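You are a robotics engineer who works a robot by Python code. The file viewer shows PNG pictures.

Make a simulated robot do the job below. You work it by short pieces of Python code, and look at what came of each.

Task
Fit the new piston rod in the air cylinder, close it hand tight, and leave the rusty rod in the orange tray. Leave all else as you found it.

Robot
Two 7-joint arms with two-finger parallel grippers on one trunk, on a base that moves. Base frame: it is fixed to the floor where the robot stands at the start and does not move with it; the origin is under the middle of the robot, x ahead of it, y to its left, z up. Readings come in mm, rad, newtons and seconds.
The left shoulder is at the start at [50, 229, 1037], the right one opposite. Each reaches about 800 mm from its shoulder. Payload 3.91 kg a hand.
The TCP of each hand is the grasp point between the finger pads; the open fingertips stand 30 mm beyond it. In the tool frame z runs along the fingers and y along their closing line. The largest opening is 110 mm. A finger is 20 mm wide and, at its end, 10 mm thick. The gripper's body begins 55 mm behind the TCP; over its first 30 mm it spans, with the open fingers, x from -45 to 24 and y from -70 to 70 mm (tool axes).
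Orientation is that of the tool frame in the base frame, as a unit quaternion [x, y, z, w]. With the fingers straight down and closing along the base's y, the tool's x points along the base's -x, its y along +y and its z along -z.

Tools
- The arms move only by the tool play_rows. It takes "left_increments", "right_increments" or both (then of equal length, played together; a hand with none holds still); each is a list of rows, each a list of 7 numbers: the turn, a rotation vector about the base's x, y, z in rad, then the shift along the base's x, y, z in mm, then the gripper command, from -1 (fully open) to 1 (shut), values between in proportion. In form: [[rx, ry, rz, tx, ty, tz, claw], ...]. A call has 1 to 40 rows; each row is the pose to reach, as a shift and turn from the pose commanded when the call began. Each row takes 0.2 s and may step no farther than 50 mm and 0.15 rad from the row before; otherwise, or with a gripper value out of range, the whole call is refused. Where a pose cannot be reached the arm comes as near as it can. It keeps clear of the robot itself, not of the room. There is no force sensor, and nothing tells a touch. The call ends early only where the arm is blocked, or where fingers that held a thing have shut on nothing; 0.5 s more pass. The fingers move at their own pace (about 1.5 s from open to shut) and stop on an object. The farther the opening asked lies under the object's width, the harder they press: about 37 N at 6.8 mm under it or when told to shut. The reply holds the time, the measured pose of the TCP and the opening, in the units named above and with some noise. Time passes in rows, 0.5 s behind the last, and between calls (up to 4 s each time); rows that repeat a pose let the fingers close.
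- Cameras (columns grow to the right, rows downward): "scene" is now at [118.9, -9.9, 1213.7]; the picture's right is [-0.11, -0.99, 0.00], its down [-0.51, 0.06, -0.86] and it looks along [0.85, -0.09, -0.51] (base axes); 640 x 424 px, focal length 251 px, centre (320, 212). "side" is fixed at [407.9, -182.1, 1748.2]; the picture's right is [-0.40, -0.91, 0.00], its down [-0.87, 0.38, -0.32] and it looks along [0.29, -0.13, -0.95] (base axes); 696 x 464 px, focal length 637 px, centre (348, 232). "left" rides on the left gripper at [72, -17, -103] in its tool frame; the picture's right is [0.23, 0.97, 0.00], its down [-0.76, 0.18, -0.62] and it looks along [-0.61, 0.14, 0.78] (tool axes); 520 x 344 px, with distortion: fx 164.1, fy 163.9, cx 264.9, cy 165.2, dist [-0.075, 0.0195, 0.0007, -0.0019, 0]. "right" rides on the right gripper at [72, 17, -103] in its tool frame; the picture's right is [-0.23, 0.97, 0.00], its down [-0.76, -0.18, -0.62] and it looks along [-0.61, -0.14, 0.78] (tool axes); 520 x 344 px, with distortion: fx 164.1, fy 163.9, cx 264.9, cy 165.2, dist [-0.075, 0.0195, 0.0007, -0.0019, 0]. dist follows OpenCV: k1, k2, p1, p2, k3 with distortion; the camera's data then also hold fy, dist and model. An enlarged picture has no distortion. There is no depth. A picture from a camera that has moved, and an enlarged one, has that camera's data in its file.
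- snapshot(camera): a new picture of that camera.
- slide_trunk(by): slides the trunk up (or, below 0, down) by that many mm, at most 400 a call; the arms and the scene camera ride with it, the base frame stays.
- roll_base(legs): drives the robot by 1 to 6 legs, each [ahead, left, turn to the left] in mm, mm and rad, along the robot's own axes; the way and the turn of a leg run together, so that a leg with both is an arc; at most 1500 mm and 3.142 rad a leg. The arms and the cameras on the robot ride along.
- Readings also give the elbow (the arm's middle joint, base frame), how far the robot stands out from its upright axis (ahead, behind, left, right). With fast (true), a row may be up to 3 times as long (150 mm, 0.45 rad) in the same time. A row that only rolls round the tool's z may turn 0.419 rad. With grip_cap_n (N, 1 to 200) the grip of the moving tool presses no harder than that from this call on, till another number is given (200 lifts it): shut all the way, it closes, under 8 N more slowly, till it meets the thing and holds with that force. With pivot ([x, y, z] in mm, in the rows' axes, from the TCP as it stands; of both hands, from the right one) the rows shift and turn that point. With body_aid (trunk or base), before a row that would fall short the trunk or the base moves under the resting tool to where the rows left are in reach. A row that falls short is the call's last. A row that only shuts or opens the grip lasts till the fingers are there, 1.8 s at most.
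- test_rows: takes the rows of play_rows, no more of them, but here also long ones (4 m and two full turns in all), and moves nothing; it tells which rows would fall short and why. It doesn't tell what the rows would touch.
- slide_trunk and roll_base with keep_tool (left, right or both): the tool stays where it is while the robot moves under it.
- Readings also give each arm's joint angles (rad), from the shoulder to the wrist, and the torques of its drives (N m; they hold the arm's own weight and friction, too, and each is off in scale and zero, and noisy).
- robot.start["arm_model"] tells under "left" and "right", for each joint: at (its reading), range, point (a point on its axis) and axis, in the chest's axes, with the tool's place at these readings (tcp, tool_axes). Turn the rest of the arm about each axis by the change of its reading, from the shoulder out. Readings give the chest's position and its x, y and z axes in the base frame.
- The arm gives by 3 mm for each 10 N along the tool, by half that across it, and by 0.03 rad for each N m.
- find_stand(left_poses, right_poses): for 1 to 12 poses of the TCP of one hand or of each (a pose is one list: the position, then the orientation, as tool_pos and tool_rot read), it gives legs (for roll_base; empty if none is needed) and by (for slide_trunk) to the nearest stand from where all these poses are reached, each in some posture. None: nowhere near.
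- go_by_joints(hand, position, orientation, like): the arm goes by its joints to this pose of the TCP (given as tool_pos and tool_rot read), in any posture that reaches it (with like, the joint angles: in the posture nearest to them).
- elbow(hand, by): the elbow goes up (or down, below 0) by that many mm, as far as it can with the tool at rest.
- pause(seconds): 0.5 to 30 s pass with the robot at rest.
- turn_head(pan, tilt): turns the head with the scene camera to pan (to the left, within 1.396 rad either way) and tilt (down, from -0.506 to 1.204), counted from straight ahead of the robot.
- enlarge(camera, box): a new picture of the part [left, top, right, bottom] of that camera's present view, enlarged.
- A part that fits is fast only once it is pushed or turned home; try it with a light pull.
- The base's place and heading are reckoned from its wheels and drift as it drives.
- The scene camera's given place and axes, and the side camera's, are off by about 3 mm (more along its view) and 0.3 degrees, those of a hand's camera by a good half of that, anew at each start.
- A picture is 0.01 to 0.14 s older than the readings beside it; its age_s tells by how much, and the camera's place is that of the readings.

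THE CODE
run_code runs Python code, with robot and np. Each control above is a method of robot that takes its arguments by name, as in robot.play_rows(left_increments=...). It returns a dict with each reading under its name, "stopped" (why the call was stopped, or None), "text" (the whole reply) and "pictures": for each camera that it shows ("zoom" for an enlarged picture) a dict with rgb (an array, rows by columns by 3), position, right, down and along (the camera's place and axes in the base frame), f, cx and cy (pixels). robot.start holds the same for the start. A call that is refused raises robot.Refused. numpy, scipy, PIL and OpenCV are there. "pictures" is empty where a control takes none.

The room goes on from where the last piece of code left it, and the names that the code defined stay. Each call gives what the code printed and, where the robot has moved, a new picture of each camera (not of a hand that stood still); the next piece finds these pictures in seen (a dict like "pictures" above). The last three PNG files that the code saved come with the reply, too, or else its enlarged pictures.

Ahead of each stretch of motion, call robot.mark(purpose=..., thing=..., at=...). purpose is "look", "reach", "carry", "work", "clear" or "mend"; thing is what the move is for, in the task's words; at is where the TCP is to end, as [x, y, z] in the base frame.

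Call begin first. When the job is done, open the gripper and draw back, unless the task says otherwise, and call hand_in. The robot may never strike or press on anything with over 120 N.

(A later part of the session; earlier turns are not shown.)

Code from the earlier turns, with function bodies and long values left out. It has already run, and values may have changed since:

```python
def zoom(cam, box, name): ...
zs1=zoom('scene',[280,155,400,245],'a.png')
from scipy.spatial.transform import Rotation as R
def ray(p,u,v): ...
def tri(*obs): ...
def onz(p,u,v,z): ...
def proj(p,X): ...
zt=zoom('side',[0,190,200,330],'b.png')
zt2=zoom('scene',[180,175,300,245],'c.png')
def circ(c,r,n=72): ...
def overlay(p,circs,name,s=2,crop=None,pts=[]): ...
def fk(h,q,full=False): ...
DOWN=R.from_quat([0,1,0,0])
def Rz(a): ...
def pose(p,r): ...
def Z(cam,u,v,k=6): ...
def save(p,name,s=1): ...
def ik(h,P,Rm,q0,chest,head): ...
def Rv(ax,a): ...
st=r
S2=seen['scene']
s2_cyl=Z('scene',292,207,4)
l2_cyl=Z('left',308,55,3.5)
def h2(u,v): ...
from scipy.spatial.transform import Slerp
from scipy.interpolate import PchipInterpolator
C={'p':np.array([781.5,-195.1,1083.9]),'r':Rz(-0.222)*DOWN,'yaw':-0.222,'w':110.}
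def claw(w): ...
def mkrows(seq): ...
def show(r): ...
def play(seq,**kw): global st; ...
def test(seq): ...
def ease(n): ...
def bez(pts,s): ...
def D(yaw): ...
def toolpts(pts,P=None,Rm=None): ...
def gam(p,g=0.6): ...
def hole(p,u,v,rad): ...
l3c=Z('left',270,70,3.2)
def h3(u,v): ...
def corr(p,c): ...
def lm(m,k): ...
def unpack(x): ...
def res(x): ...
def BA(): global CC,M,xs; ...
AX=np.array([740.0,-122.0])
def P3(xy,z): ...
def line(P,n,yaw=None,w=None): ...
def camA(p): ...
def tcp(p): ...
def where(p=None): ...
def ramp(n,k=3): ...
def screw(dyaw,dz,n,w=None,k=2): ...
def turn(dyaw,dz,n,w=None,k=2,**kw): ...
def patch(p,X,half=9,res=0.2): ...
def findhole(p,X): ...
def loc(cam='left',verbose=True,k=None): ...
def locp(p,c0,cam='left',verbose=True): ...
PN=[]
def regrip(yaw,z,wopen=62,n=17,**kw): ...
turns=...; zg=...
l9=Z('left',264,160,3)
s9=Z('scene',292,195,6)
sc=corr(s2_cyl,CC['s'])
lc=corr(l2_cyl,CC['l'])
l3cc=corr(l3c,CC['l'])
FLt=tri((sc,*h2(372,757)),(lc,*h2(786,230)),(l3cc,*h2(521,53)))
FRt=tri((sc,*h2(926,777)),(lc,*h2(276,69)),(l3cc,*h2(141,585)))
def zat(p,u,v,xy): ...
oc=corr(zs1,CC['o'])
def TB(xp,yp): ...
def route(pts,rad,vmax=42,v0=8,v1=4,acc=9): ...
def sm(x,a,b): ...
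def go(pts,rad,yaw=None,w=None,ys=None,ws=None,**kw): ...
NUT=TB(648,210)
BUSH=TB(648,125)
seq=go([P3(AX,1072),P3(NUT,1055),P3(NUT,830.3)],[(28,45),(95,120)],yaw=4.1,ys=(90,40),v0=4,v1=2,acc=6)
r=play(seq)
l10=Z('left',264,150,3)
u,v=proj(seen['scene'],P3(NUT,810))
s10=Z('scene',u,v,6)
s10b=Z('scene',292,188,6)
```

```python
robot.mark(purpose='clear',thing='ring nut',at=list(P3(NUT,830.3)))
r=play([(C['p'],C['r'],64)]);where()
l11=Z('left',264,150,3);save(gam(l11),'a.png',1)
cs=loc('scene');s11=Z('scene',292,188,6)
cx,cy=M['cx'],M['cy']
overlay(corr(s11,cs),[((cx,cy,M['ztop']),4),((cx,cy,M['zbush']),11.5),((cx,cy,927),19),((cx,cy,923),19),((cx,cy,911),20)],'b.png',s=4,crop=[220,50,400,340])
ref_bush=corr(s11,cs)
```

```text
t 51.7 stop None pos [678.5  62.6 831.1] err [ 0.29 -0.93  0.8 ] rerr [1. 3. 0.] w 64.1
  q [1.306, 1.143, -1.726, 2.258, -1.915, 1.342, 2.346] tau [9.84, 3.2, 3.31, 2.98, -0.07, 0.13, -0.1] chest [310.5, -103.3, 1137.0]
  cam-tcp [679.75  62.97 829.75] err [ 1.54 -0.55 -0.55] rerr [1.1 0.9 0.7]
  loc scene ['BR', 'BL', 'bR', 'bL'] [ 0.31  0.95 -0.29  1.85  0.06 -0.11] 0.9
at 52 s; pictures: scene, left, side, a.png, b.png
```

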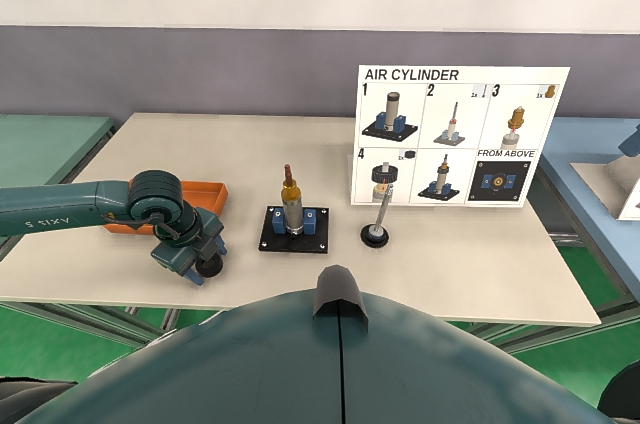

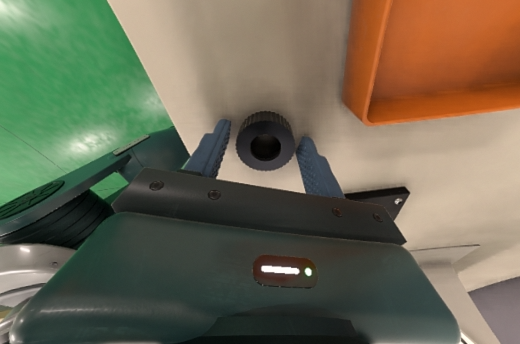

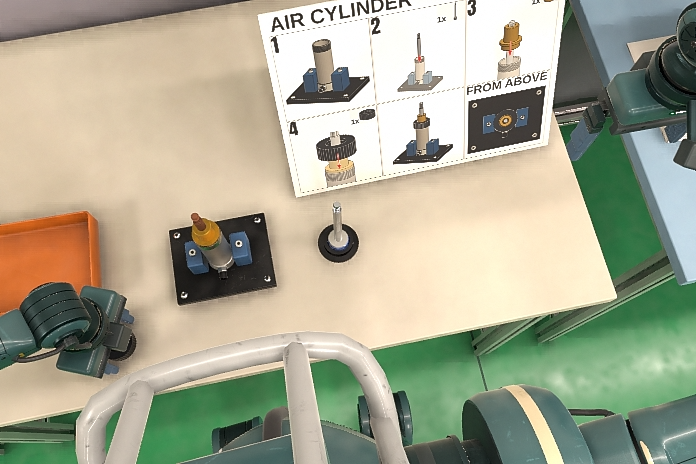

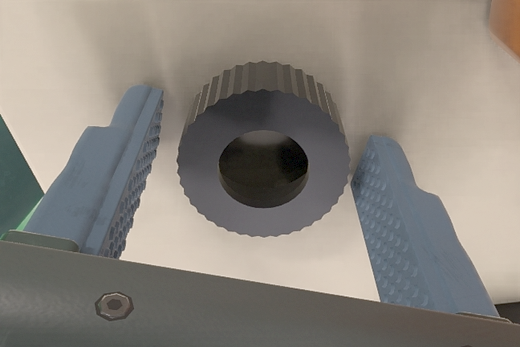

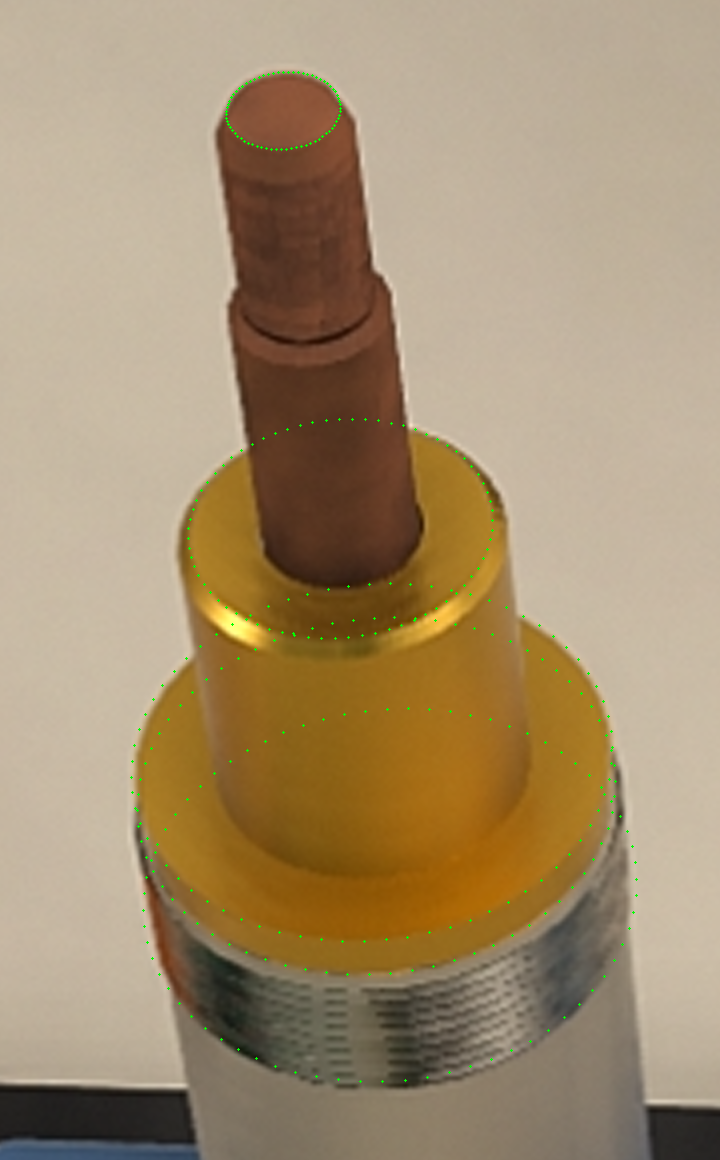

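```python
NUTPOSE=dict(C)
robot.mark(purpose='reach',thing='brass guide bush',at=list(P3(AX,960)))
seq=go([P3(NUT,1055),P3(AX,1062),P3(AX,960)],[(170,110),(70,40)],yaw=3.7,w=40,ys=(40,30),ws=(70,30),v0=8,v1=3,acc=9)
r=play(seq)
if not r['stopped']:C['yaw']=3.7
where();c=loc()
l12=Z('left',264,150,3)
overlay(gam(corr(l12,c)),[((cx,cy,M['zbush']),11.5),((cx,cy,926.6),18.6)],'a.png',s=2)
```

```text
t 55.2 stop None pos [ 740.8 -121.5  960.7] err [0.8 0.5 0.7] rerr [ 2.  1. -3.] w 41.3
  q [1.6, 0.506, -1.564, 1.829, -1.539, 1.587, 2.103] tau [16.16, 1.51, 4.27, 1.59, -0.14, 0.03, -0.07] chest [310.6, -103.3, 1136.7]
  cam-tcp [ 739.47 -123.63  960.08] err [-0.53 -1.63  0.08] rerr [ 0.   1.6 -3.5]
  loc ['BR', 'FL', 'BL', 'bL'] tcp [ 740.04 -122.62  961.24] err [ 0.04 -0.62  1.24] rerr [ 1.   2.3 -2.7] max 1.6
at 55 s; pictures: scene, left, side, a.png
```

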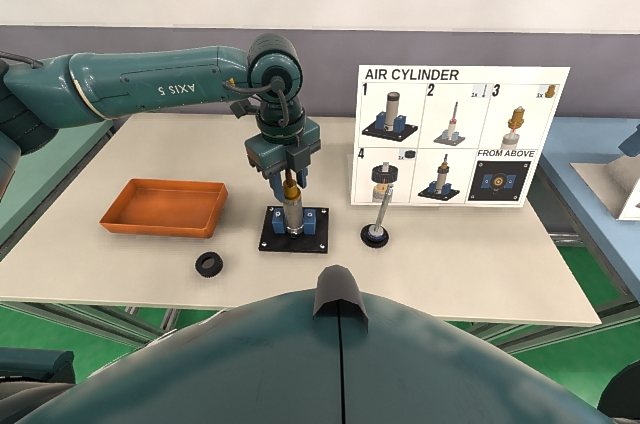

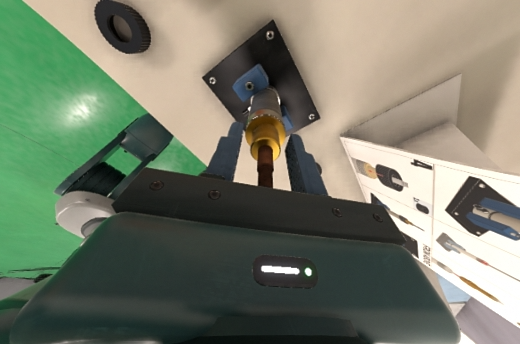

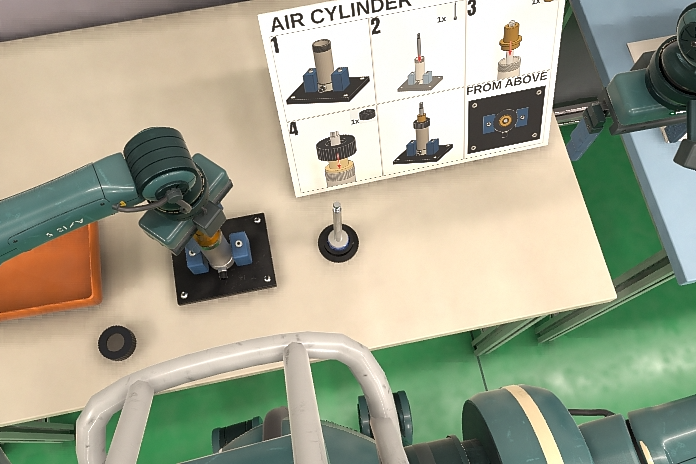

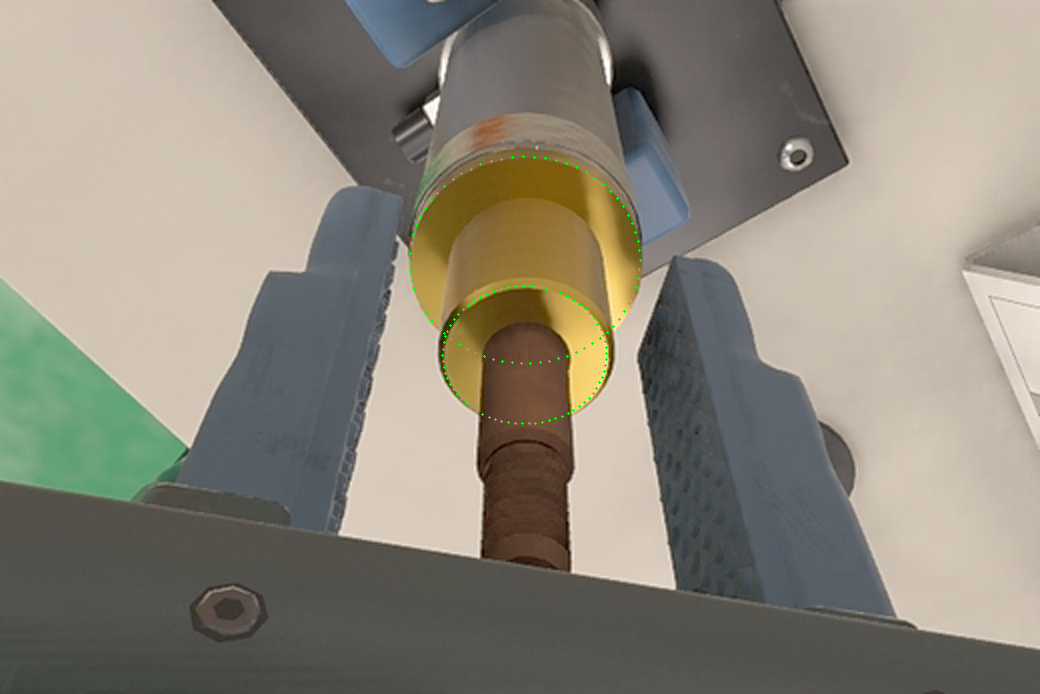

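```python
r=play([(C['p'],C['r'],0)]);c=loc();l13=Z('left',264,150,3);bush_grip=corr(l13,c)
robot.mark(purpose='work',thing='pull the brass guide bush off the rod',at=list(P3(AX,990)))
r=play(go([P3(AX,990)],[],v0=2,v1=4,acc=3));c=loc()
l14=Z('left',264,150,3);save(gam(l14),'a.png',2)
cs=loc('scene');s14=Z('scene',292,188,6)
overlay(gam(corr(s14,cs)),[((cx,cy,956.6),18.6),((cx,cy,922.8),16),((cx,cy,944.6),15.7)],'b.png',s=4,crop=[200,50,420,340])
```

```text
t 56.0 stop None pos [ 740.8 -121.5  960.7] err [0.8 0.5 0.7] rerr [ 2.  1. -3.] w 23.9
  q [1.6, 0.506, -1.564, 1.829, -1.539, 1.587, 2.101] tau [15.97, 1.06, 4.18, 1.4, -0.09, 0.11, -0.09] chest [310.5, -103.3, 1136.7]
  loc ['BR', 'FL', 'BL', 'bL'] tcp [ 739.99 -122.64  960.82] err [-0.01 -0.64  0.82] rerr [ 1.1  2.4 -2.6] max 1.2
t 57.7 stop None pos [ 740.2 -122.5  990.5] err [ 0.2 -0.5  0.5] rerr [ 2.  1. -3.] w 23.9
  q [1.656, 0.504, -1.541, 1.82, -1.478, 1.623, 2.098] tau [17.38, 1.2, 4.74, 0.97, -0.08, 0.2, -0.11] chest [311.0, -103.4, 1138.7]
  loc ['BR', 'FL', 'BL', 'bL'] tcp [ 740.3  -122.48  990.53] err [ 0.3  -0.48  0.53] rerr [ 1.3  1.8 -2.4] max 1.1
  loc scene ['BR', 'BL', 'bR', 'bL'] [ 0.3   0.69 -0.21  1.29 -0.01 -0.29] 0.7
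at 58 s; pictures: scene, left, side, a.png, b.png
```

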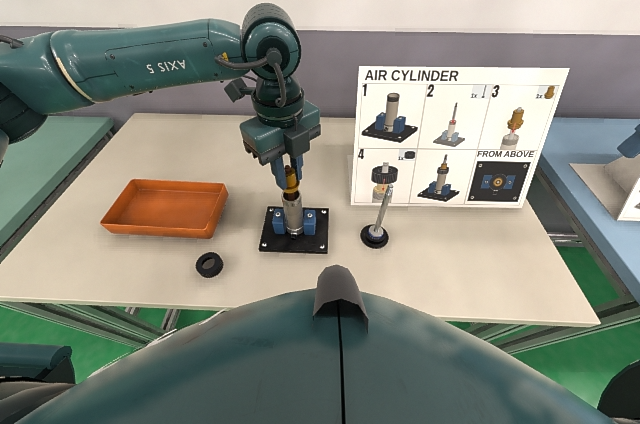

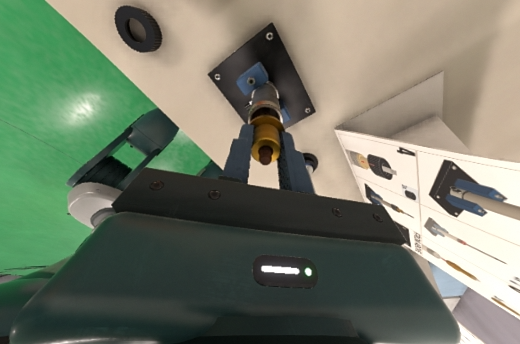

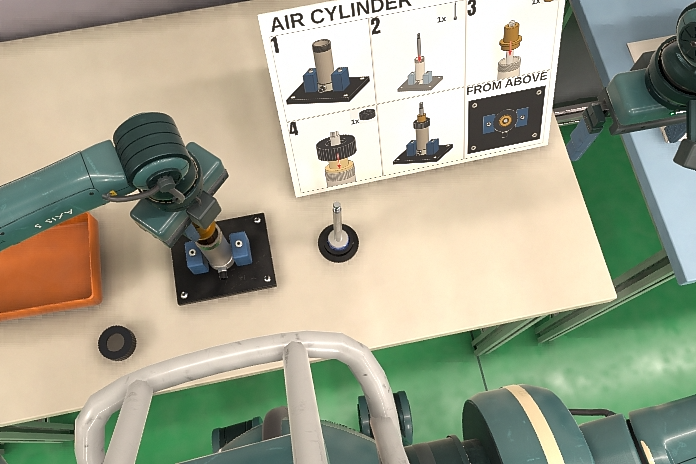

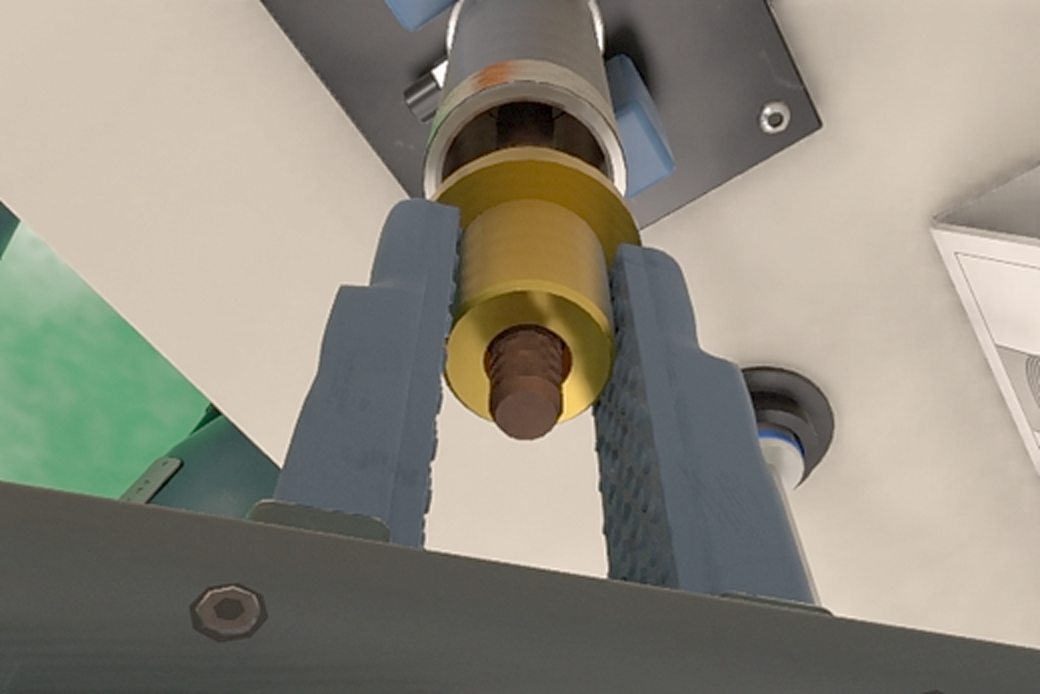

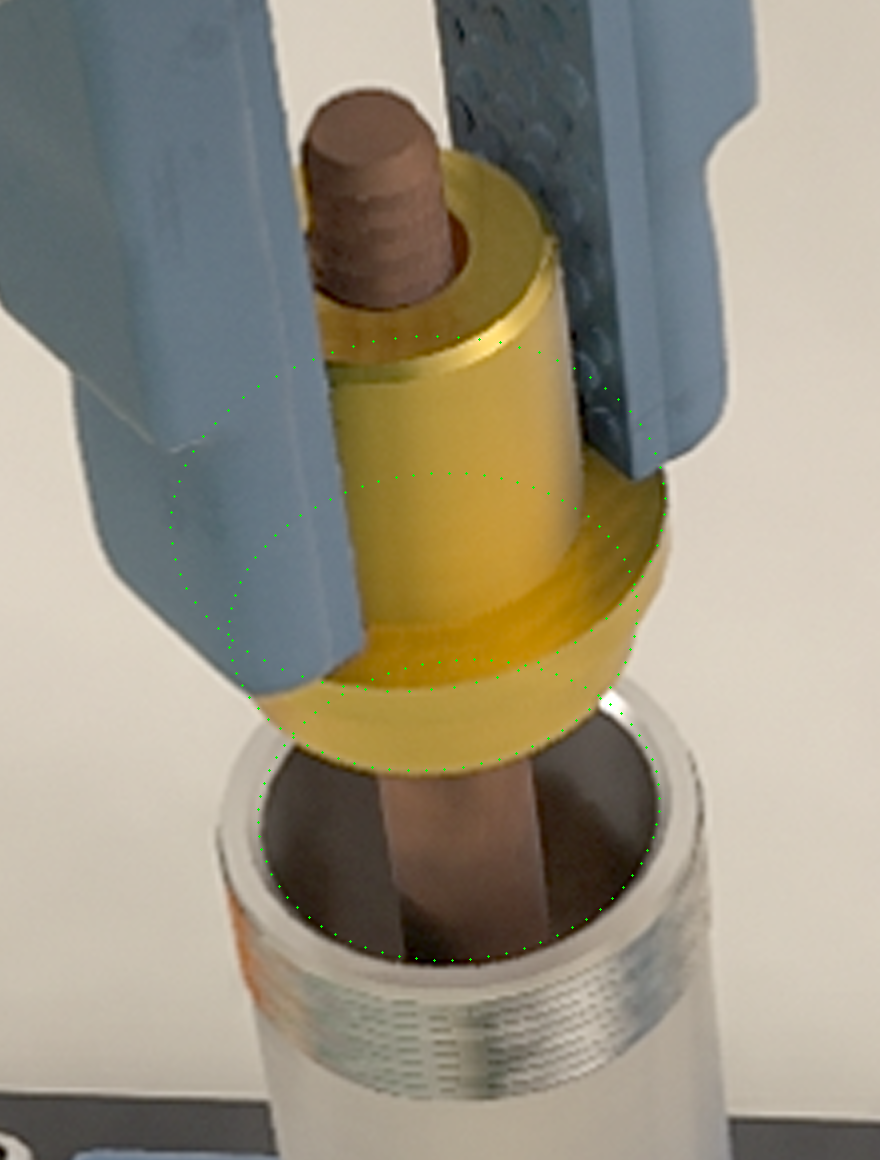

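```python
robot.mark(purpose='carry',thing='brass guide bush, to the table',at=list(P3(BUSH,844.6)))
seq=go([P3(AX,1080),P3(BUSH,1066),P3(BUSH,844.6)],[(22,40),(80,100)],v0=5,v1=2,acc=5,vmax=36)
r=play(seq);where();loc()
l15=Z('left',264,150,3);save(gam(l15),'a.png',2)
u,v=proj(seen['scene'],P3(BUSH,820));s15=Z('scene',u,v,6);save(gam(s15),'b.png',1)
```

```text
t 61.9 stop None pos [661.  -20.9 844.6] err [ 1.34 -1.47  0.  ] rerr [ 2.  1. -3.] w 23.9
  q [1.363, 0.848, -1.731, 2.25, -1.878, 1.415, 2.215] tau [11.41, 1.5, 3.25, 2.43, -0.18, 0.02, -0.14] chest [309.3, -103.3, 1136.5]
  cam-tcp [659.91 -20.72 845.76] err [ 0.25 -1.3   1.16] rerr [-0.7  0.5 -3.1]
  loc ['bL'] tcp [660.03 -20.43 845.42] err [ 0.37 -1.    0.82] rerr [-0.4  0.5 -3. ] max 0.4
at 62 s; pictures: scene, left, side, a.png, b.png
```

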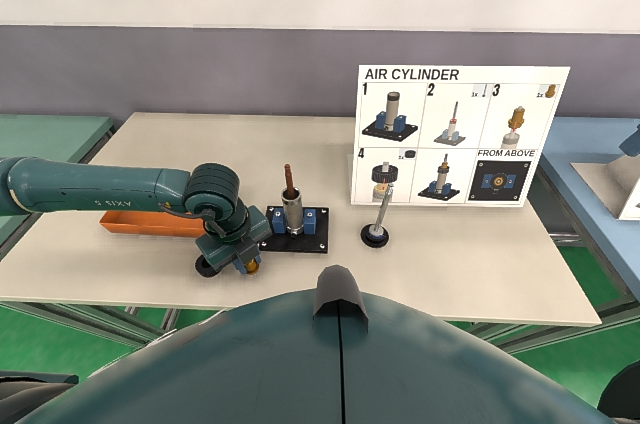

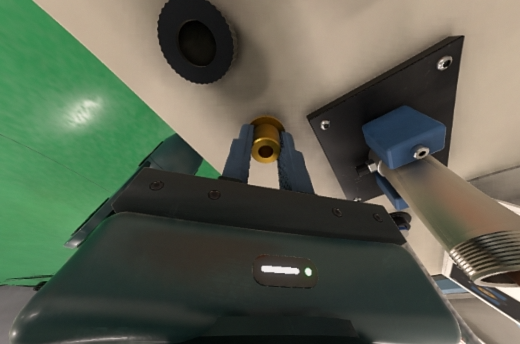

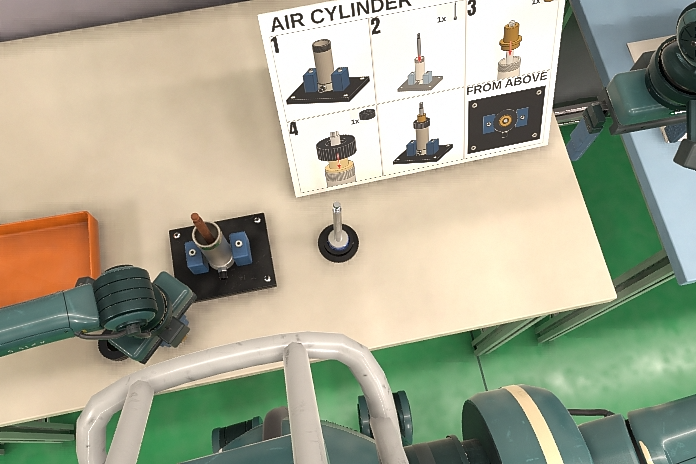

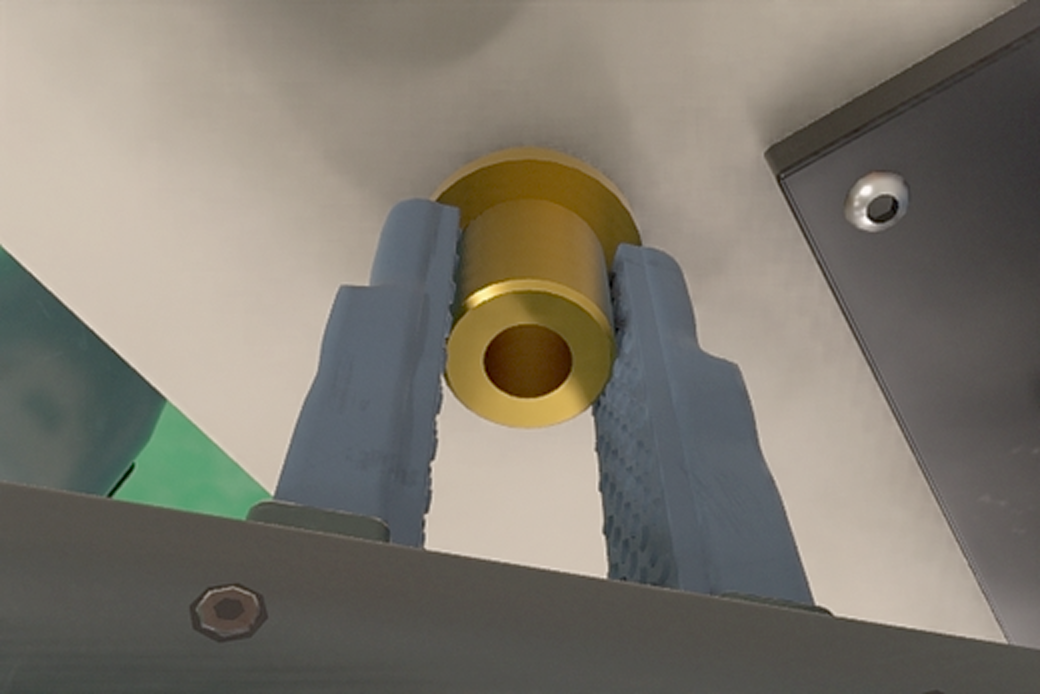

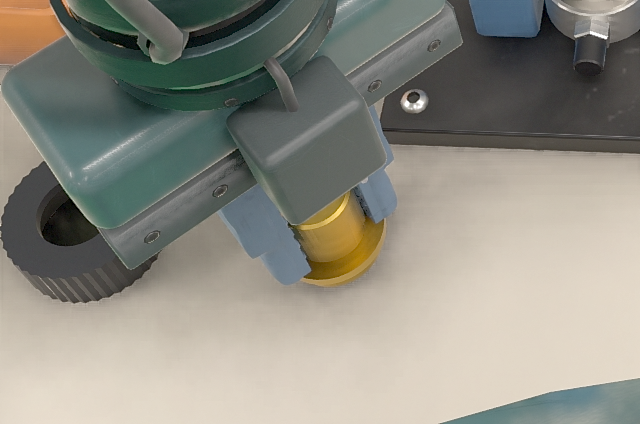

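```python
robot.mark(purpose='clear',thing='brass guide bush',at=list(P3(BUSH,844.6)))
r=play([(C['p'],C['r'],40)]);BUSHPOSE=dict(C)
l16=Z('left',264,150,3);save(gam(l16),'a.png',1)
S2c=corr(S2,CC['s']);dzt=corr(zt,CC['d']);ozt=corr(zt2,CC['o'])
T={'FR':tri((dzt,305,361),(ozt,470,246),(S2c,210,228)),'BR':tri((dzt,291,72),(S2c,225,183)),'FL':tri((ozt,62,216),(S2c,100,222)),'BL':tri((ozt,180,112),(S2c,132,179))}
zr=T['FR'][0][2];print(T)
for k,uv in {'FR':(210,228),'BR':(225,183),'FL':(100,222),'BL':(132,179)}.items():print(k,Rz(0.22).apply(onz(S2c,*uv,zr)))
ch=np.array([310.6,-103.4,1137]);hd=-0.222
q1=np.array(st['left_joint angles'])
def GR(az,tl):return Rz(az)*Rv([0,1,0],-tl)*Rz(np.pi)*DOWN
def LY(az,tl):return Rz(az)*Rv([0,1,0],np.pi/2-tl)*Rz(np.pi)*DOWN
def ikpath(Pa,Ra,Pb,Rb,q,n=8):
    sl=Slerp([0,1],R.concatenate([Ra,Rb]));em=0;tot=0
    for s in np.linspace(0,1,n+1)[1:]:
        qn,e,el=ik('left',Pa+(Pb-Pa)*s,sl(s),q,ch,hd);em=max(em,e);tot+=np.abs(qn-q);q=qn
    return q,round(em,1),round(tot.sum(),1)
for az in (-0.5,-0.9,-1.3,-1.7):
    tl=0.96
    G=GR(az,tl);f=G.apply([0,0,1]);L=LY(hd-np.pi/2,tl)
    Pg=P3(AX,955)-20*f;Pu=Pg+[0,0,115];Pl=P3(TB(781,300),820)-20*L.apply([0,0,1])
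    a=ikpath(C['p'],C['r'],Pg,G,q1);b=ikpath(Pg,G,Pu,G,a[0],3);c_=ikpath(Pu,G,Pl,L,b[0]);d_=ikpath(Pl,L,np.array([692,-295.5,1000]),D(3.7),c_[0])
    print(az,a,b,c_,d_,sep='\n  ')
```

```text
t 62.5 stop None pos [661.1 -20.9 844.6] err [ 1.44 -1.47  0.  ] rerr [ 2.  1. -1.] w 39.7
  q [1.363, 0.846, -1.731, 2.248, -1.878, 1.415, 2.215] tau [11.97, 1.82, 3.34, 2.9, -0.08, 0.14, -0.11] chest [309.3, -103.3, 1136.4]
{'FR': (array([748.72,  65.88, 837.76]), [4.72, 2.06, 6.55]), 'BR': (array([881.05,  36.51, 836.88]), [1.22, 1.22]), 'FL': (array([804.55, 295.01, 839.82]), [0.17, 0.17]), 'BL': (array([929.31, 261.28, 841.94]), [0.22, 0.22])}
FR [718.2  221.16 837.76]
BR [851.36 226.2  837.76]
FL [722.05 465.5  837.76]
BL [853.71 462.05 837.76]
-0.5
  (array([ 1.65,  0.69, -1.93,  2.46, -2.76,  1.39,  1.73]), np.float64(0.0), np.float64(2.5))
  (array([ 1.93,  0.73, -1.67,  2.47, -2.27,  1.39,  1.59]), np.float64(0.0), np.float64(1.3))
  (array([ 1.7 ,  0.68, -2.24,  1.71, -1.86,  1.51, -0.48]), np.float64(0.0), np.float64(5.1))
  (array([ 1.9 , -0.08, -1.79,  1.38, -1.19,  1.4 ,  2.17]), np.float64(0.0), np.float64(5.5))
-0.9
  (array([ 1.6 ,  0.97, -1.87,  2.43, -2.68,  0.83,  1.24]), np.float64(0.0), np.float64(3.2))
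  (array([ 1.94,  0.99, -1.73,  2.43, -2.12,  0.88,  1.06]), np.float64(0.0), np.float64(1.3))
  (array([ 1.74,  0.66, -2.29,  1.71, -1.83,  1.48, -0.47]), np.float64(0.0), np.float64(4.7))
  (array([ 1.95, -0.09, -1.85,  1.38, -1.13,  1.36,  2.15]), np.float64(0.0), np.float64(5.5))
-1.3
  (array([ 1.71,  1.06, -1.96,  2.25, -1.96,  0.38,  0.32]), np.float64(0.0), np.float64(4.9))
  (array([ 1.95,  1.09, -1.8 ,  2.26, -1.47,  0.59,  0.13]), np.float64(0.0), np.float64(1.4))
  (array([ 1.77,  0.63, -2.34,  1.71, -1.8 ,  1.44, -0.46]), np.float64(0.0), np.float64(3.7))
  (array([ 2.  , -0.11, -1.91,  1.38, -1.07,  1.31,  2.12]), np.float64(0.0), np.float64(5.5))
-1.7
  (array([ 1.31,  1.03, -1.47,  2.  , -1.1 ,  0.73, -0.81]), np.float64(0.0), np.float64(6.7))
  (array([ 1.54,  1.02, -1.36,  2.01, -1.  ,  0.91, -0.62]), np.float64(0.0), np.float64(0.9))
  (array([ 1.55,  0.75, -2.01,  1.71, -1.98,  1.65, -0.52]), np.float64(0.0), np.float64(3.2))
  (array([ 1.69, -0.06, -1.55,  1.38, -1.45,  1.61,  2.22]), np.float64(0.0), np.float64(5.5))
at 63 s; pictures: scene, left, side, a.png
```

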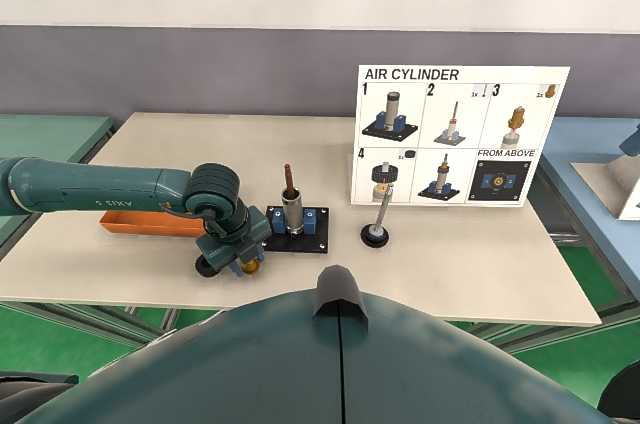

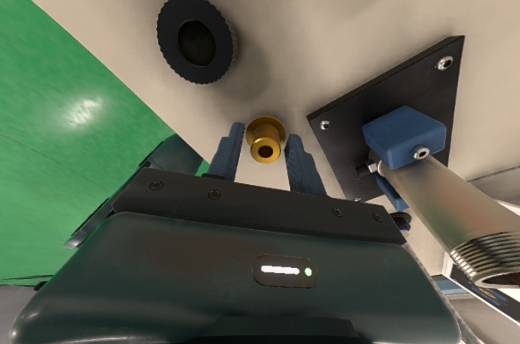

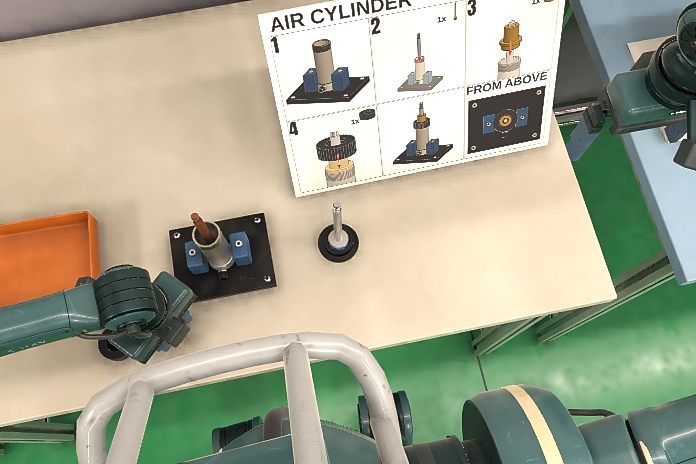

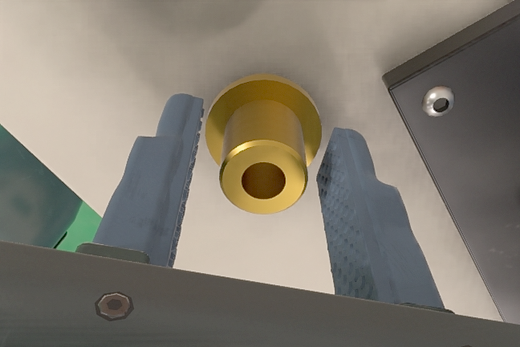

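```python
def box(x,y,z,n=7):
    g=np.stack(np.meshgrid(np.linspace(*x,n),np.linspace(*y,n*2),np.linspace(*z,n)),-1).reshape(-1,3);return g
BODY=np.vstack([box((-45,26),(-75,75),(-120,-55)),box((-70,-24),(-20,20),(-130,-70)),box((50,100),(-42,8),(-135,-85)),box((-45,45),(-45,45),(-230,-120))])
def fingers(w):return np.vstack([box((-11,11),(w/2,w/2+16),(-55,30)),box((-11,11),(-w/2-16,-w/2),(-55,30))])
def dcyl(X,c,r,zt):
    dr=np.maximum(np.hypot(X[:,0]-c[0],X[:,1]-c[1])-r,0);dz=np.maximum(X[:,2]-zt,0);return np.hypot(dr,dz).min()
def clear(seq,obst,extra=None):
    for P,Rm,w in seq:
        b=P+Rm.apply(BODY);f=P+Rm.apply(fingers(max(w,12)))
        s='%s body %s fing %s zmin %.0f'%(np.round(P),[round(dcyl(b,*o)) for o in obst],[round(dcyl(f,*o)) for o in obst],min(b[:,2].min(),f[:,2].min()))
        if extra is not None:
            e=P+Rm.apply(extra);s+=' load %s z %.0f end %s'%([round(dcyl(e,*o)) for o in obst],e[:,2].min(),np.round(Rz(0.22).apply(e[-1])))
        print(s)
def maxstep(seq):
    Ps=[C['p']]+[a[0] for a in seq];Rs=[C['r']]+[a[1] for a in seq]
    return len(seq),max(np.linalg.norm(a-b) for a,b in zip(Ps[1:],Ps)),max((a*b.inv()).magnitude() for a,b in zip(Rs[1:],Rs))
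az,tl=-1.0,0.92
G=GR(az,tl);f=G.apply([0,0,1]);ZG=952
Pg=P3(AX,ZG)-21*f-[0.1,-0.4,0.7]
P0=C['p'].copy();n=21
ss=ramp(n,3);rs=np.r_[0,0,ramp(n-5,2),1,1,1]
sl=Slerp([0,1],R.concatenate([C['r'],G]))
seq=[(bez([P0,P0+[0,0,130],Pg-120*f+[0,0,-10],Pg],s),sl(min(t,1)),40) for s,t in zip(ss,rs)]
OBST=[(AX,6,995),(AX,20,923),(BUSH,12.5,839)]
clear(seq,OBST);print(maxstep(seq));t=test(seq)
```

```text
[660. -19. 850.] body [49, 35, 66] fing [88, 74, 7] zmin 820
[660. -19. 860.] body [48, 34, 76] fing [88, 74, 7] zmin 830
[660. -20. 875.] body [49, 36, 91] fing [86, 72, 9] zmin 845
[661. -20. 894.] body [48, 46, 109] fing [84, 70, 25] zmin 862
[662. -21. 911.] body [50, 63, 124] fing [81, 67, 40] zmin 877
[664. -22. 927.] body [53, 82, 137] fing [78, 64, 54] zmin 891
[666. -23. 941.] body [61, 99, 147] fing [74, 60, 66] zmin 904
[668. -26. 953.] body [73, 115, 154] fing [71, 58, 77] zmin 916
[671. -28. 964.] body [84, 129, 159] fing [68, 59, 88] zmin 926
[674. -31. 973.] body [95, 139, 162] fing [64, 61, 97] zmin 935
[678. -35. 980.] body [104, 147, 163] fing [60, 64, 106] zmin 942
[682. -40. 985.] body [109, 151, 163] fing [56, 66, 114] zmin 949
[687. -46. 989.] body [111, 151, 162] fing [52, 66, 121] zmin 953
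[692. -52. 990.] body [109, 148, 159] fing [47, 63, 128] zmin 957
[698. -60. 990.] body [104, 141, 151] fing [39, 57, 134] zmin 958
[704. -68. 988.] body [96, 131, 142] fing [31, 49, 140] zmin 958
[711. -78. 984.] body [85, 118, 133] fing [23, 39, 144] zmin 956
[719. -89. 977.] body [72, 103, 125] fing [16, 29, 147] zmin 950
[725. -98. 971.] body [59, 91, 119] fing [14, 22, 148] zmin 944
[ 729. -104.  967.] body [50, 82, 114] fing [14, 17, 149] zmin 940
[ 731. -108.  964.] body [46, 78, 112] fing [14, 14, 149] zmin 937
(21, np.float64(18.72460555116213), 0.12564637268147835)
left hand would fall short: row 9, 10, 11, 12, 13, 14, 15, 16, 17, 18 (row 9: joint 4 at its end (1 is at the shoulder); short by 11.0 mm and 0.122 rad; another posture of the arm reaches the last pose; with body_aid the robot looks for a place from which the rows are in reach)
at 63 s; pictures: scene, side
```

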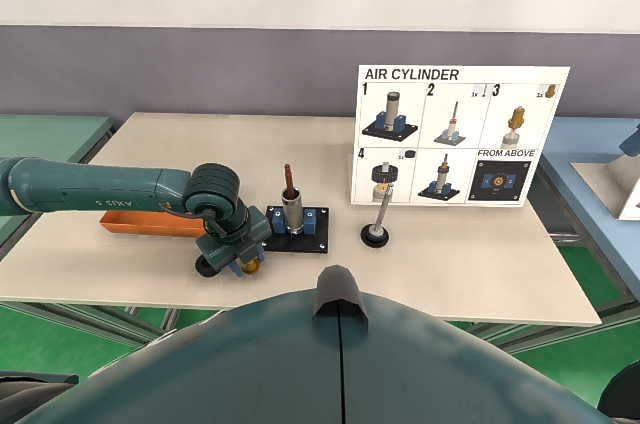

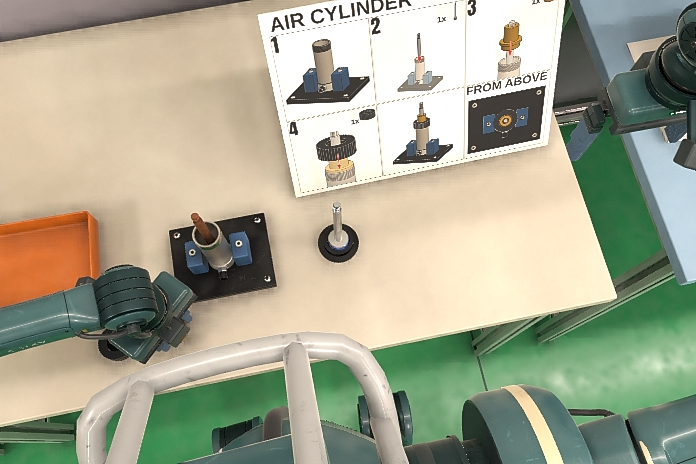

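```python
az,tl=-1.15,0.90
G=GR(az,tl);f=G.apply([0,0,1])
Pg=P3(AX,ZG)-21*f-[0.1,-0.4,0.7]
n=20;ss=ramp(n,3)
ys_=np.r_[0,0,ramp(14,2),1,1,1,1];ts_=np.r_[np.zeros(8),ramp(11,3),1]
a0=3.7-np.pi
seq=[(bez([P0,P0+[0,0,140],Pg-55*f+[5,0,10],Pg],s),GR(a0+(az-a0)*y,tl*t),40) for s,y,t in zip(ss,ys_,ts_)]
clear(seq,OBST);print(maxstep(seq))
def iks(seq):
    q=np.array(st['left_joint angles'])
    for P,Rm,w in seq:
        q,e,el=ik('left',P,Rm,q,ch,hd);print(q,round(e,1),np.round(el))
iks(seq)
t=test(seq+[(Pg+[0,0,z],G,40) for z in (40,80,120)])
```

```text
[660. -19. 851.] body [49, 35, 67] fing [88, 74, 7] zmin 821
[660. -20. 862.] body [48, 34, 78] fing [87, 73, 7] zmin 832
[661. -21. 879.] body [46, 34, 95] fing [86, 72, 12] zmin 849
[663. -22. 899.] body [41, 41, 115] fing [82, 68, 30] zmin 869
[666. -25. 917.] body [37, 54, 133] fing [78, 64, 48] zmin 887
[670. -28. 932.] body [35, 68, 148] fing [74, 60, 63] zmin 902
[675. -33. 946.] body [37, 81, 162] fing [70, 56, 77] zmin 916
[680. -37. 957.] body [43, 93, 173] fing [66, 52, 88] zmin 927
[686. -43. 966.] body [52, 104, 181] fing [62, 50, 97] zmin 936
[692. -48. 974.] body [60, 113, 186] fing [56, 48, 106] zmin 943
[698. -54. 979.] body [66, 120, 187] fing [51, 46, 114] zmin 948
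[704. -61. 982.] body [71, 125, 184] fing [43, 44, 122] zmin 951
[709. -68. 984.] body [72, 127, 179] fing [34, 43, 128] zmin 952
[715. -75. 984.] body [72, 125, 172] fing [27, 41, 133] zmin 953
[720. -82. 983.] body [69, 118, 160] fing [21, 36, 138] zmin 952
[725. -89. 979.] body [64, 108, 146] fing [15, 29, 142] zmin 950
[729. -96. 974.] body [58, 96, 132] fing [14, 23, 146] zmin 946
[ 731. -101.  970.] body [52, 87, 122] fing [14, 19, 148] zmin 942
[ 733. -105.  966.] body [48, 81, 116] fing [14, 16, 148] zmin 939
[ 733. -107.  964.] body [45, 78, 114] fing [14, 14, 148] zmin 937
(20, np.float64(20.21773985886924), 0.18139267760493843)
[ 1.37  0.85 -1.73  2.26 -1.87  1.42  2.22] 0.0 [ 667.  277. 1091.]
[ 1.4   0.86 -1.71  2.27 -1.83  1.44  2.22] 0.0 [ 667.  278. 1096.]
[ 1.43  0.86 -1.68  2.28 -1.78  1.47  2.17] 0.0 [ 668.  278. 1104.]
[ 1.47  0.86 -1.65  2.29 -1.72  1.5   2.08] 0.0 [ 670.  277. 1114.]
[ 1.51  0.85 -1.63  2.28 -1.66  1.52  1.93] 0.0 [ 672.  275. 1123.]
[ 1.55  0.84 -1.6   2.27 -1.61  1.54  1.78] 0.0 [ 674.  272. 1131.]
[ 1.57  0.82 -1.58  2.24 -1.57  1.57  1.63] 0.0 [ 677.  268. 1137.]
[ 1.59  0.81 -1.56  2.22 -1.54  1.58  1.48] 0.0 [ 679.  263. 1142.]
[ 1.61  0.79 -1.55  2.21 -1.54  1.59  1.34] 0.0 [ 681.  259. 1147.]
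[ 1.63  0.79 -1.53  2.22 -1.57  1.58  1.21] 0.0 [ 682.  259. 1150.]
[ 1.63  0.81 -1.52  2.24 -1.63  1.54  1.08] 0.0 [ 679.  263. 1151.]
[ 1.62  0.85 -1.51  2.29 -1.71  1.45  0.95] 0.0 [ 673.  274. 1149.]
[ 1.59  0.9  -1.51  2.32 -1.78  1.34  0.8 ] 0.0 [ 664.  288. 1143.]
[ 1.55  0.96 -1.5   2.33 -1.83  1.2   0.63] 0.0 [ 652.  303. 1135.]
[ 1.5   1.01 -1.5   2.33 -1.87  1.05  0.51] 0.0 [ 642.  316. 1126.]
[ 1.45  1.05 -1.5   2.34 -1.94  0.91  0.45] 0.0 [ 632.  325. 1117.]
[ 1.39  1.06 -1.5   2.34 -2.04  0.81  0.48] 0.0 [ 629.  328. 1108.]
[ 1.34  1.07 -1.5   2.33 -2.12  0.75  0.51] 0.0 [ 627.  328. 1101.]
[ 1.32  1.06 -1.5   2.33 -2.17  0.71  0.53] 0.0 [ 626.  328. 1096.]
[ 1.31  1.06 -1.5   2.32 -2.18  0.71  0.53] 0.0 [ 628.  326. 1095.]
every row is in reach
at 63 s; pictures: scene, side
```

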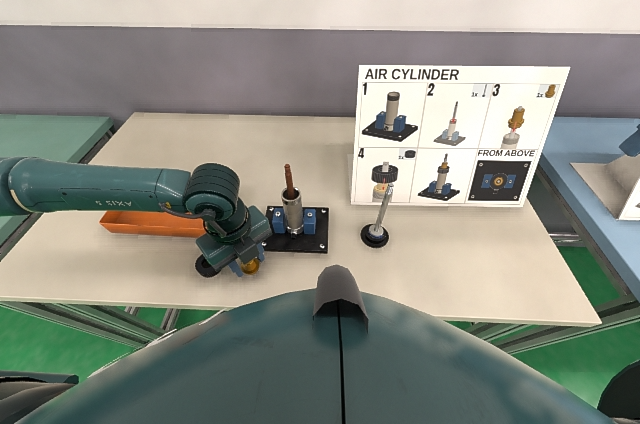

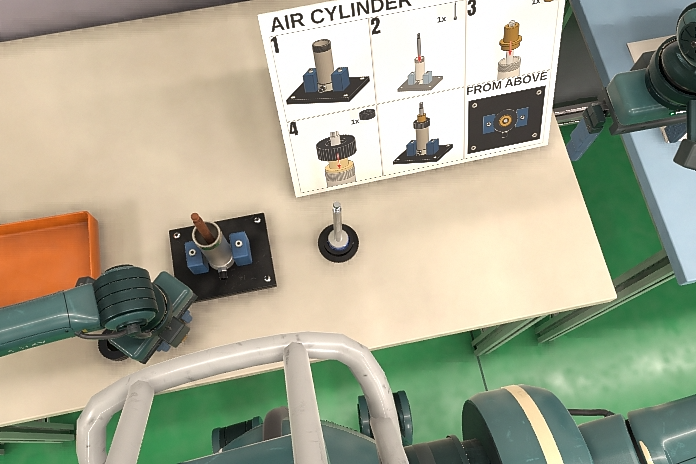

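```python
from scipy.spatial.transform import RotationSpline
def retime(seq,rmax=0.135,pmax=45):
    Ps=np.array([C['p']]+[a[0] for a in seq]);Rs=R.concatenate([C['r']]+[a[1] for a in seq]);Ws=np.array([C['w']]+[a[2] for a in seq],float)
    dt=np.maximum(1,np.maximum(np.linalg.norm(np.diff(Ps,axis=0),axis=1)/pmax,(Rs[1:]*Rs[:-1].inv()).magnitude()/rmax))
    t=np.r_[0,np.cumsum(dt)];n=int(np.ceil(t[-1]-1e-9));tt=np.minimum(np.arange(1,n+1)*t[-1]/n,t[-1])
    Pi=PchipInterpolator(t,Ps)(tt);Ri=Slerp(t,Rs)(tt);Wi=np.interp(tt,t,Ws)
    return [(Pi[i],Ri[i],Wi[i]) for i in range(n)]
seq=retime([(a[0],a[1],40-6*t) for a,t in zip(seq,ts_)]);print(maxstep(seq))
robot.mark(purpose='reach',thing='rusty rod',at=list(Pg))
r=play(seq);where();c=loc()
l17=Z('left',264,130,2.5)
overlay(gam(corr(l17,c)),[((cx,cy,M['ztop']),4),((cx,cy,922.8),17),((cx,cy,ZG),6)],'a.png',s=2)
cs=loc('scene');s17=Z('scene',292,188,5);save(gam(s17),'b.png',2)
```

```text
(22, np.float64(20.004525009073063), 0.1336105644627961)
t 67.4 stop None pos [ 733.2 -106.6  964.7] err [ 0.02 -0.01  0.35] rerr [ 2.  3. -3.] w 33.9
  q [1.314, 1.052, -1.501, 2.32, -2.169, 0.716, 0.525] tau [11.15, 3.29, 3.99, 2.72, -0.3, -0.63, -0.08] chest [309.3, -103.3, 1137.0]
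  cam-tcp [ 732.69 -108.6   964.49] err [-0.49 -2.02  0.13] rerr [ 1.5  3.2 -3. ]
  loc ['BR', 'BL'] tcp [ 732.47 -105.99  964.77] err [-0.71  0.59  0.42] rerr [ 2.6  3.1 -0.9] max 2.1
  loc scene ['BR', 'FL', 'BL', 'bR', 'bL'] [ 0.38  0.95 -0.36  1.76 -0.14  0.05] 1.0
at 67 s; pictures: scene, left, side, a.png, b.png
```

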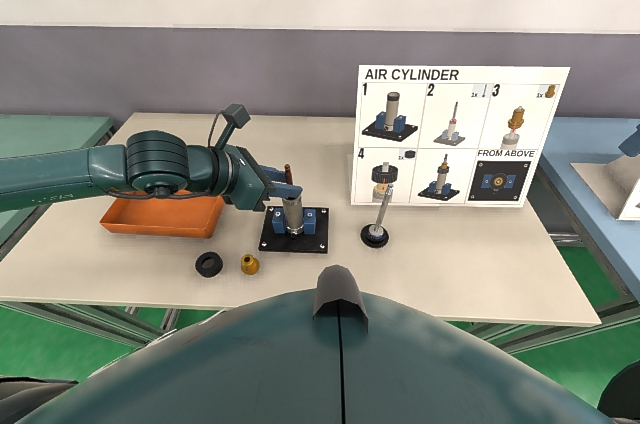

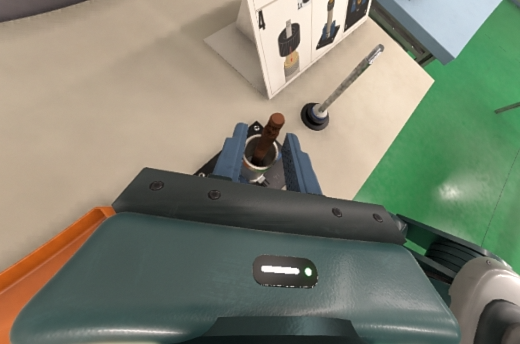

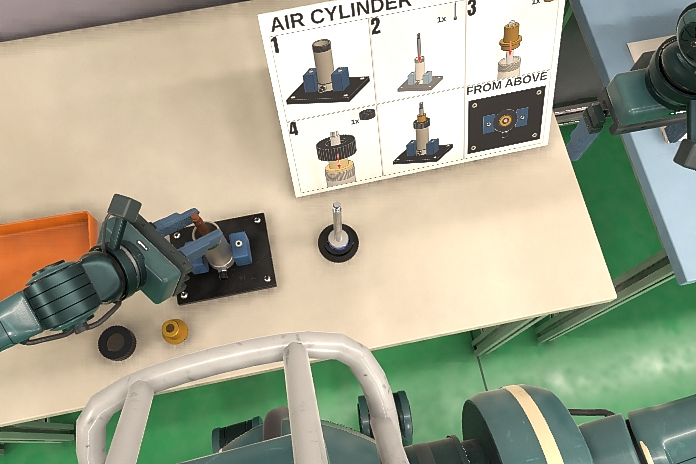

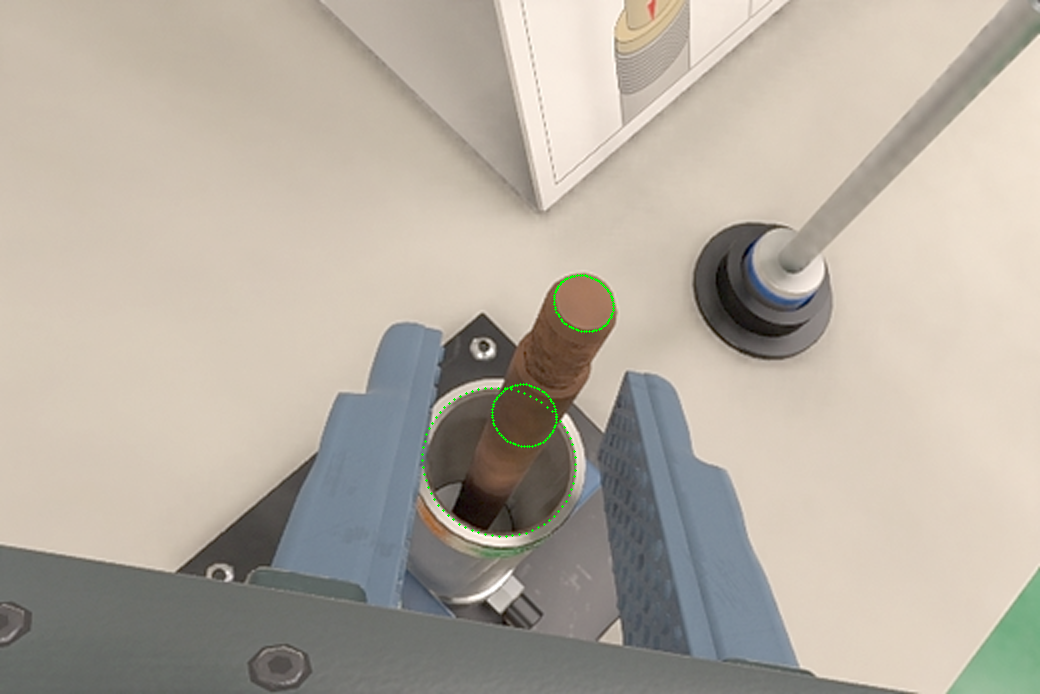

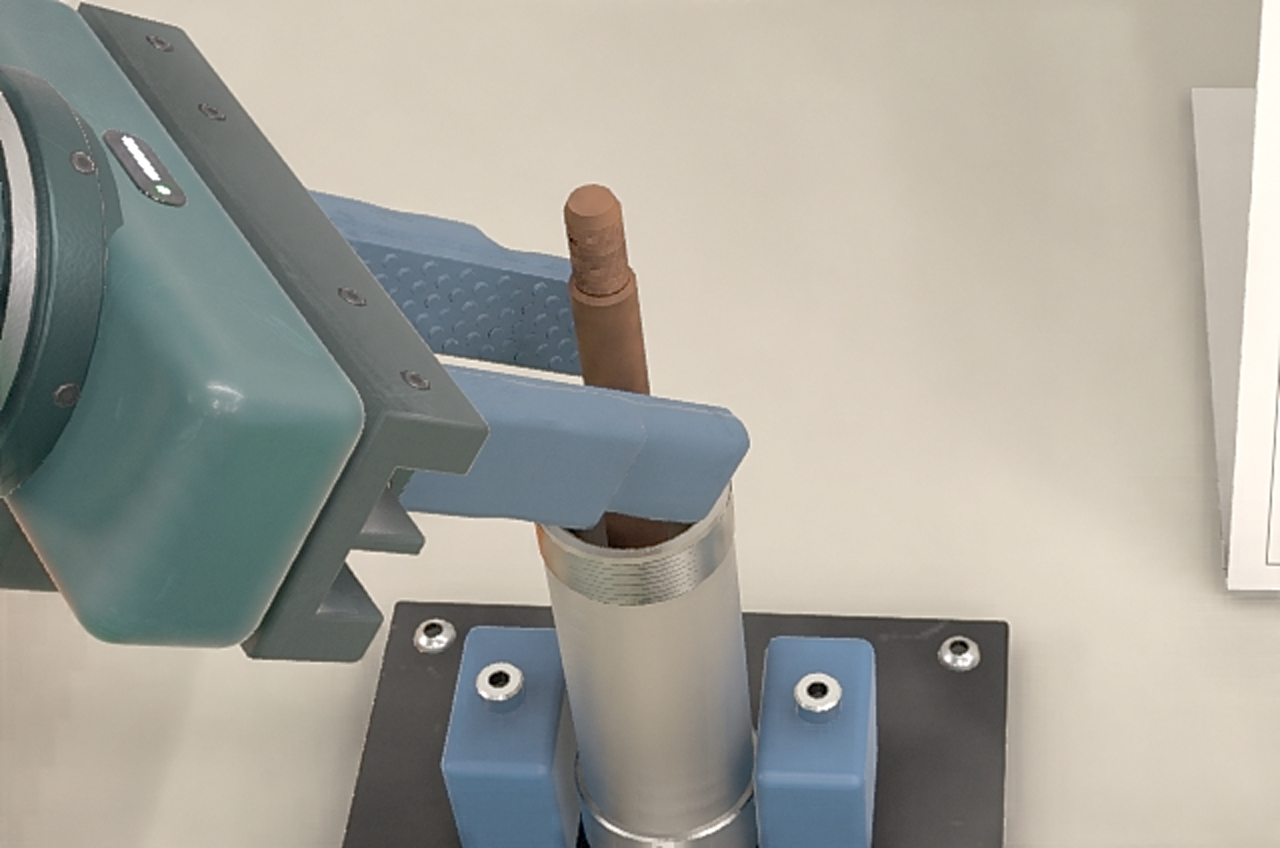

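```python
r=play([(C['p'],C['r'],0)])
l18=Z('left',264,130,2.5)
robot.mark(purpose='work',thing='pull the rusty rod out of the cylinder',at=list(Pg+[0,0,125]))
rt,L_=route([Pg,Pg+[0,0,125]],[],vmax=16,v0=2,v1=6,acc=2.5)
r=play([(P,G,0) for P,x in rt]);where()
l19=Z('left',264,130,2.5);save(gam(l19),'a.png',2)
cs=loc('scene');s19=Z('scene',287,150,3.2);save(gam(s19),'b.png',2)
```

```text
t 68.2 stop None pos [ 733.2 -106.6  964.6] err [ 0.02 -0.01  0.25] rerr [ 2.  3. -3.] w 11.1
  q [1.314, 1.052, -1.501, 2.32, -2.171, 0.716, 0.525] tau [10.91, 2.87, 3.84, 2.53, -0.31, -0.69, -0.11] chest [309.3, -103.3, 1137.0]
t 71.2 stop None pos [ 733.9 -105.3 1089.4] err [0.72 1.29 0.05] rerr [ 2.  4. -1.] w 11.0
  q [1.62, 1.038, -1.34, 2.302, -1.716, 0.922, 0.449] tau [12.8, 0.73, 4.38, 0.28, -0.39, -0.97, -0.1] chest [311.8, -103.4, 1135.7]
  cam-tcp [ 733.82 -106.95 1089.37] err [ 0.64 -0.37  0.02] rerr [ 2.   5.  -1.9]
  loc scene ['BR', 'FL', 'BL', 'bR', 'bL'] [ 0.4   0.67 -0.36  1.23 -0.23  0.15] 0.7
at 71 s; pictures: scene, left, side, a.png, b.png
```

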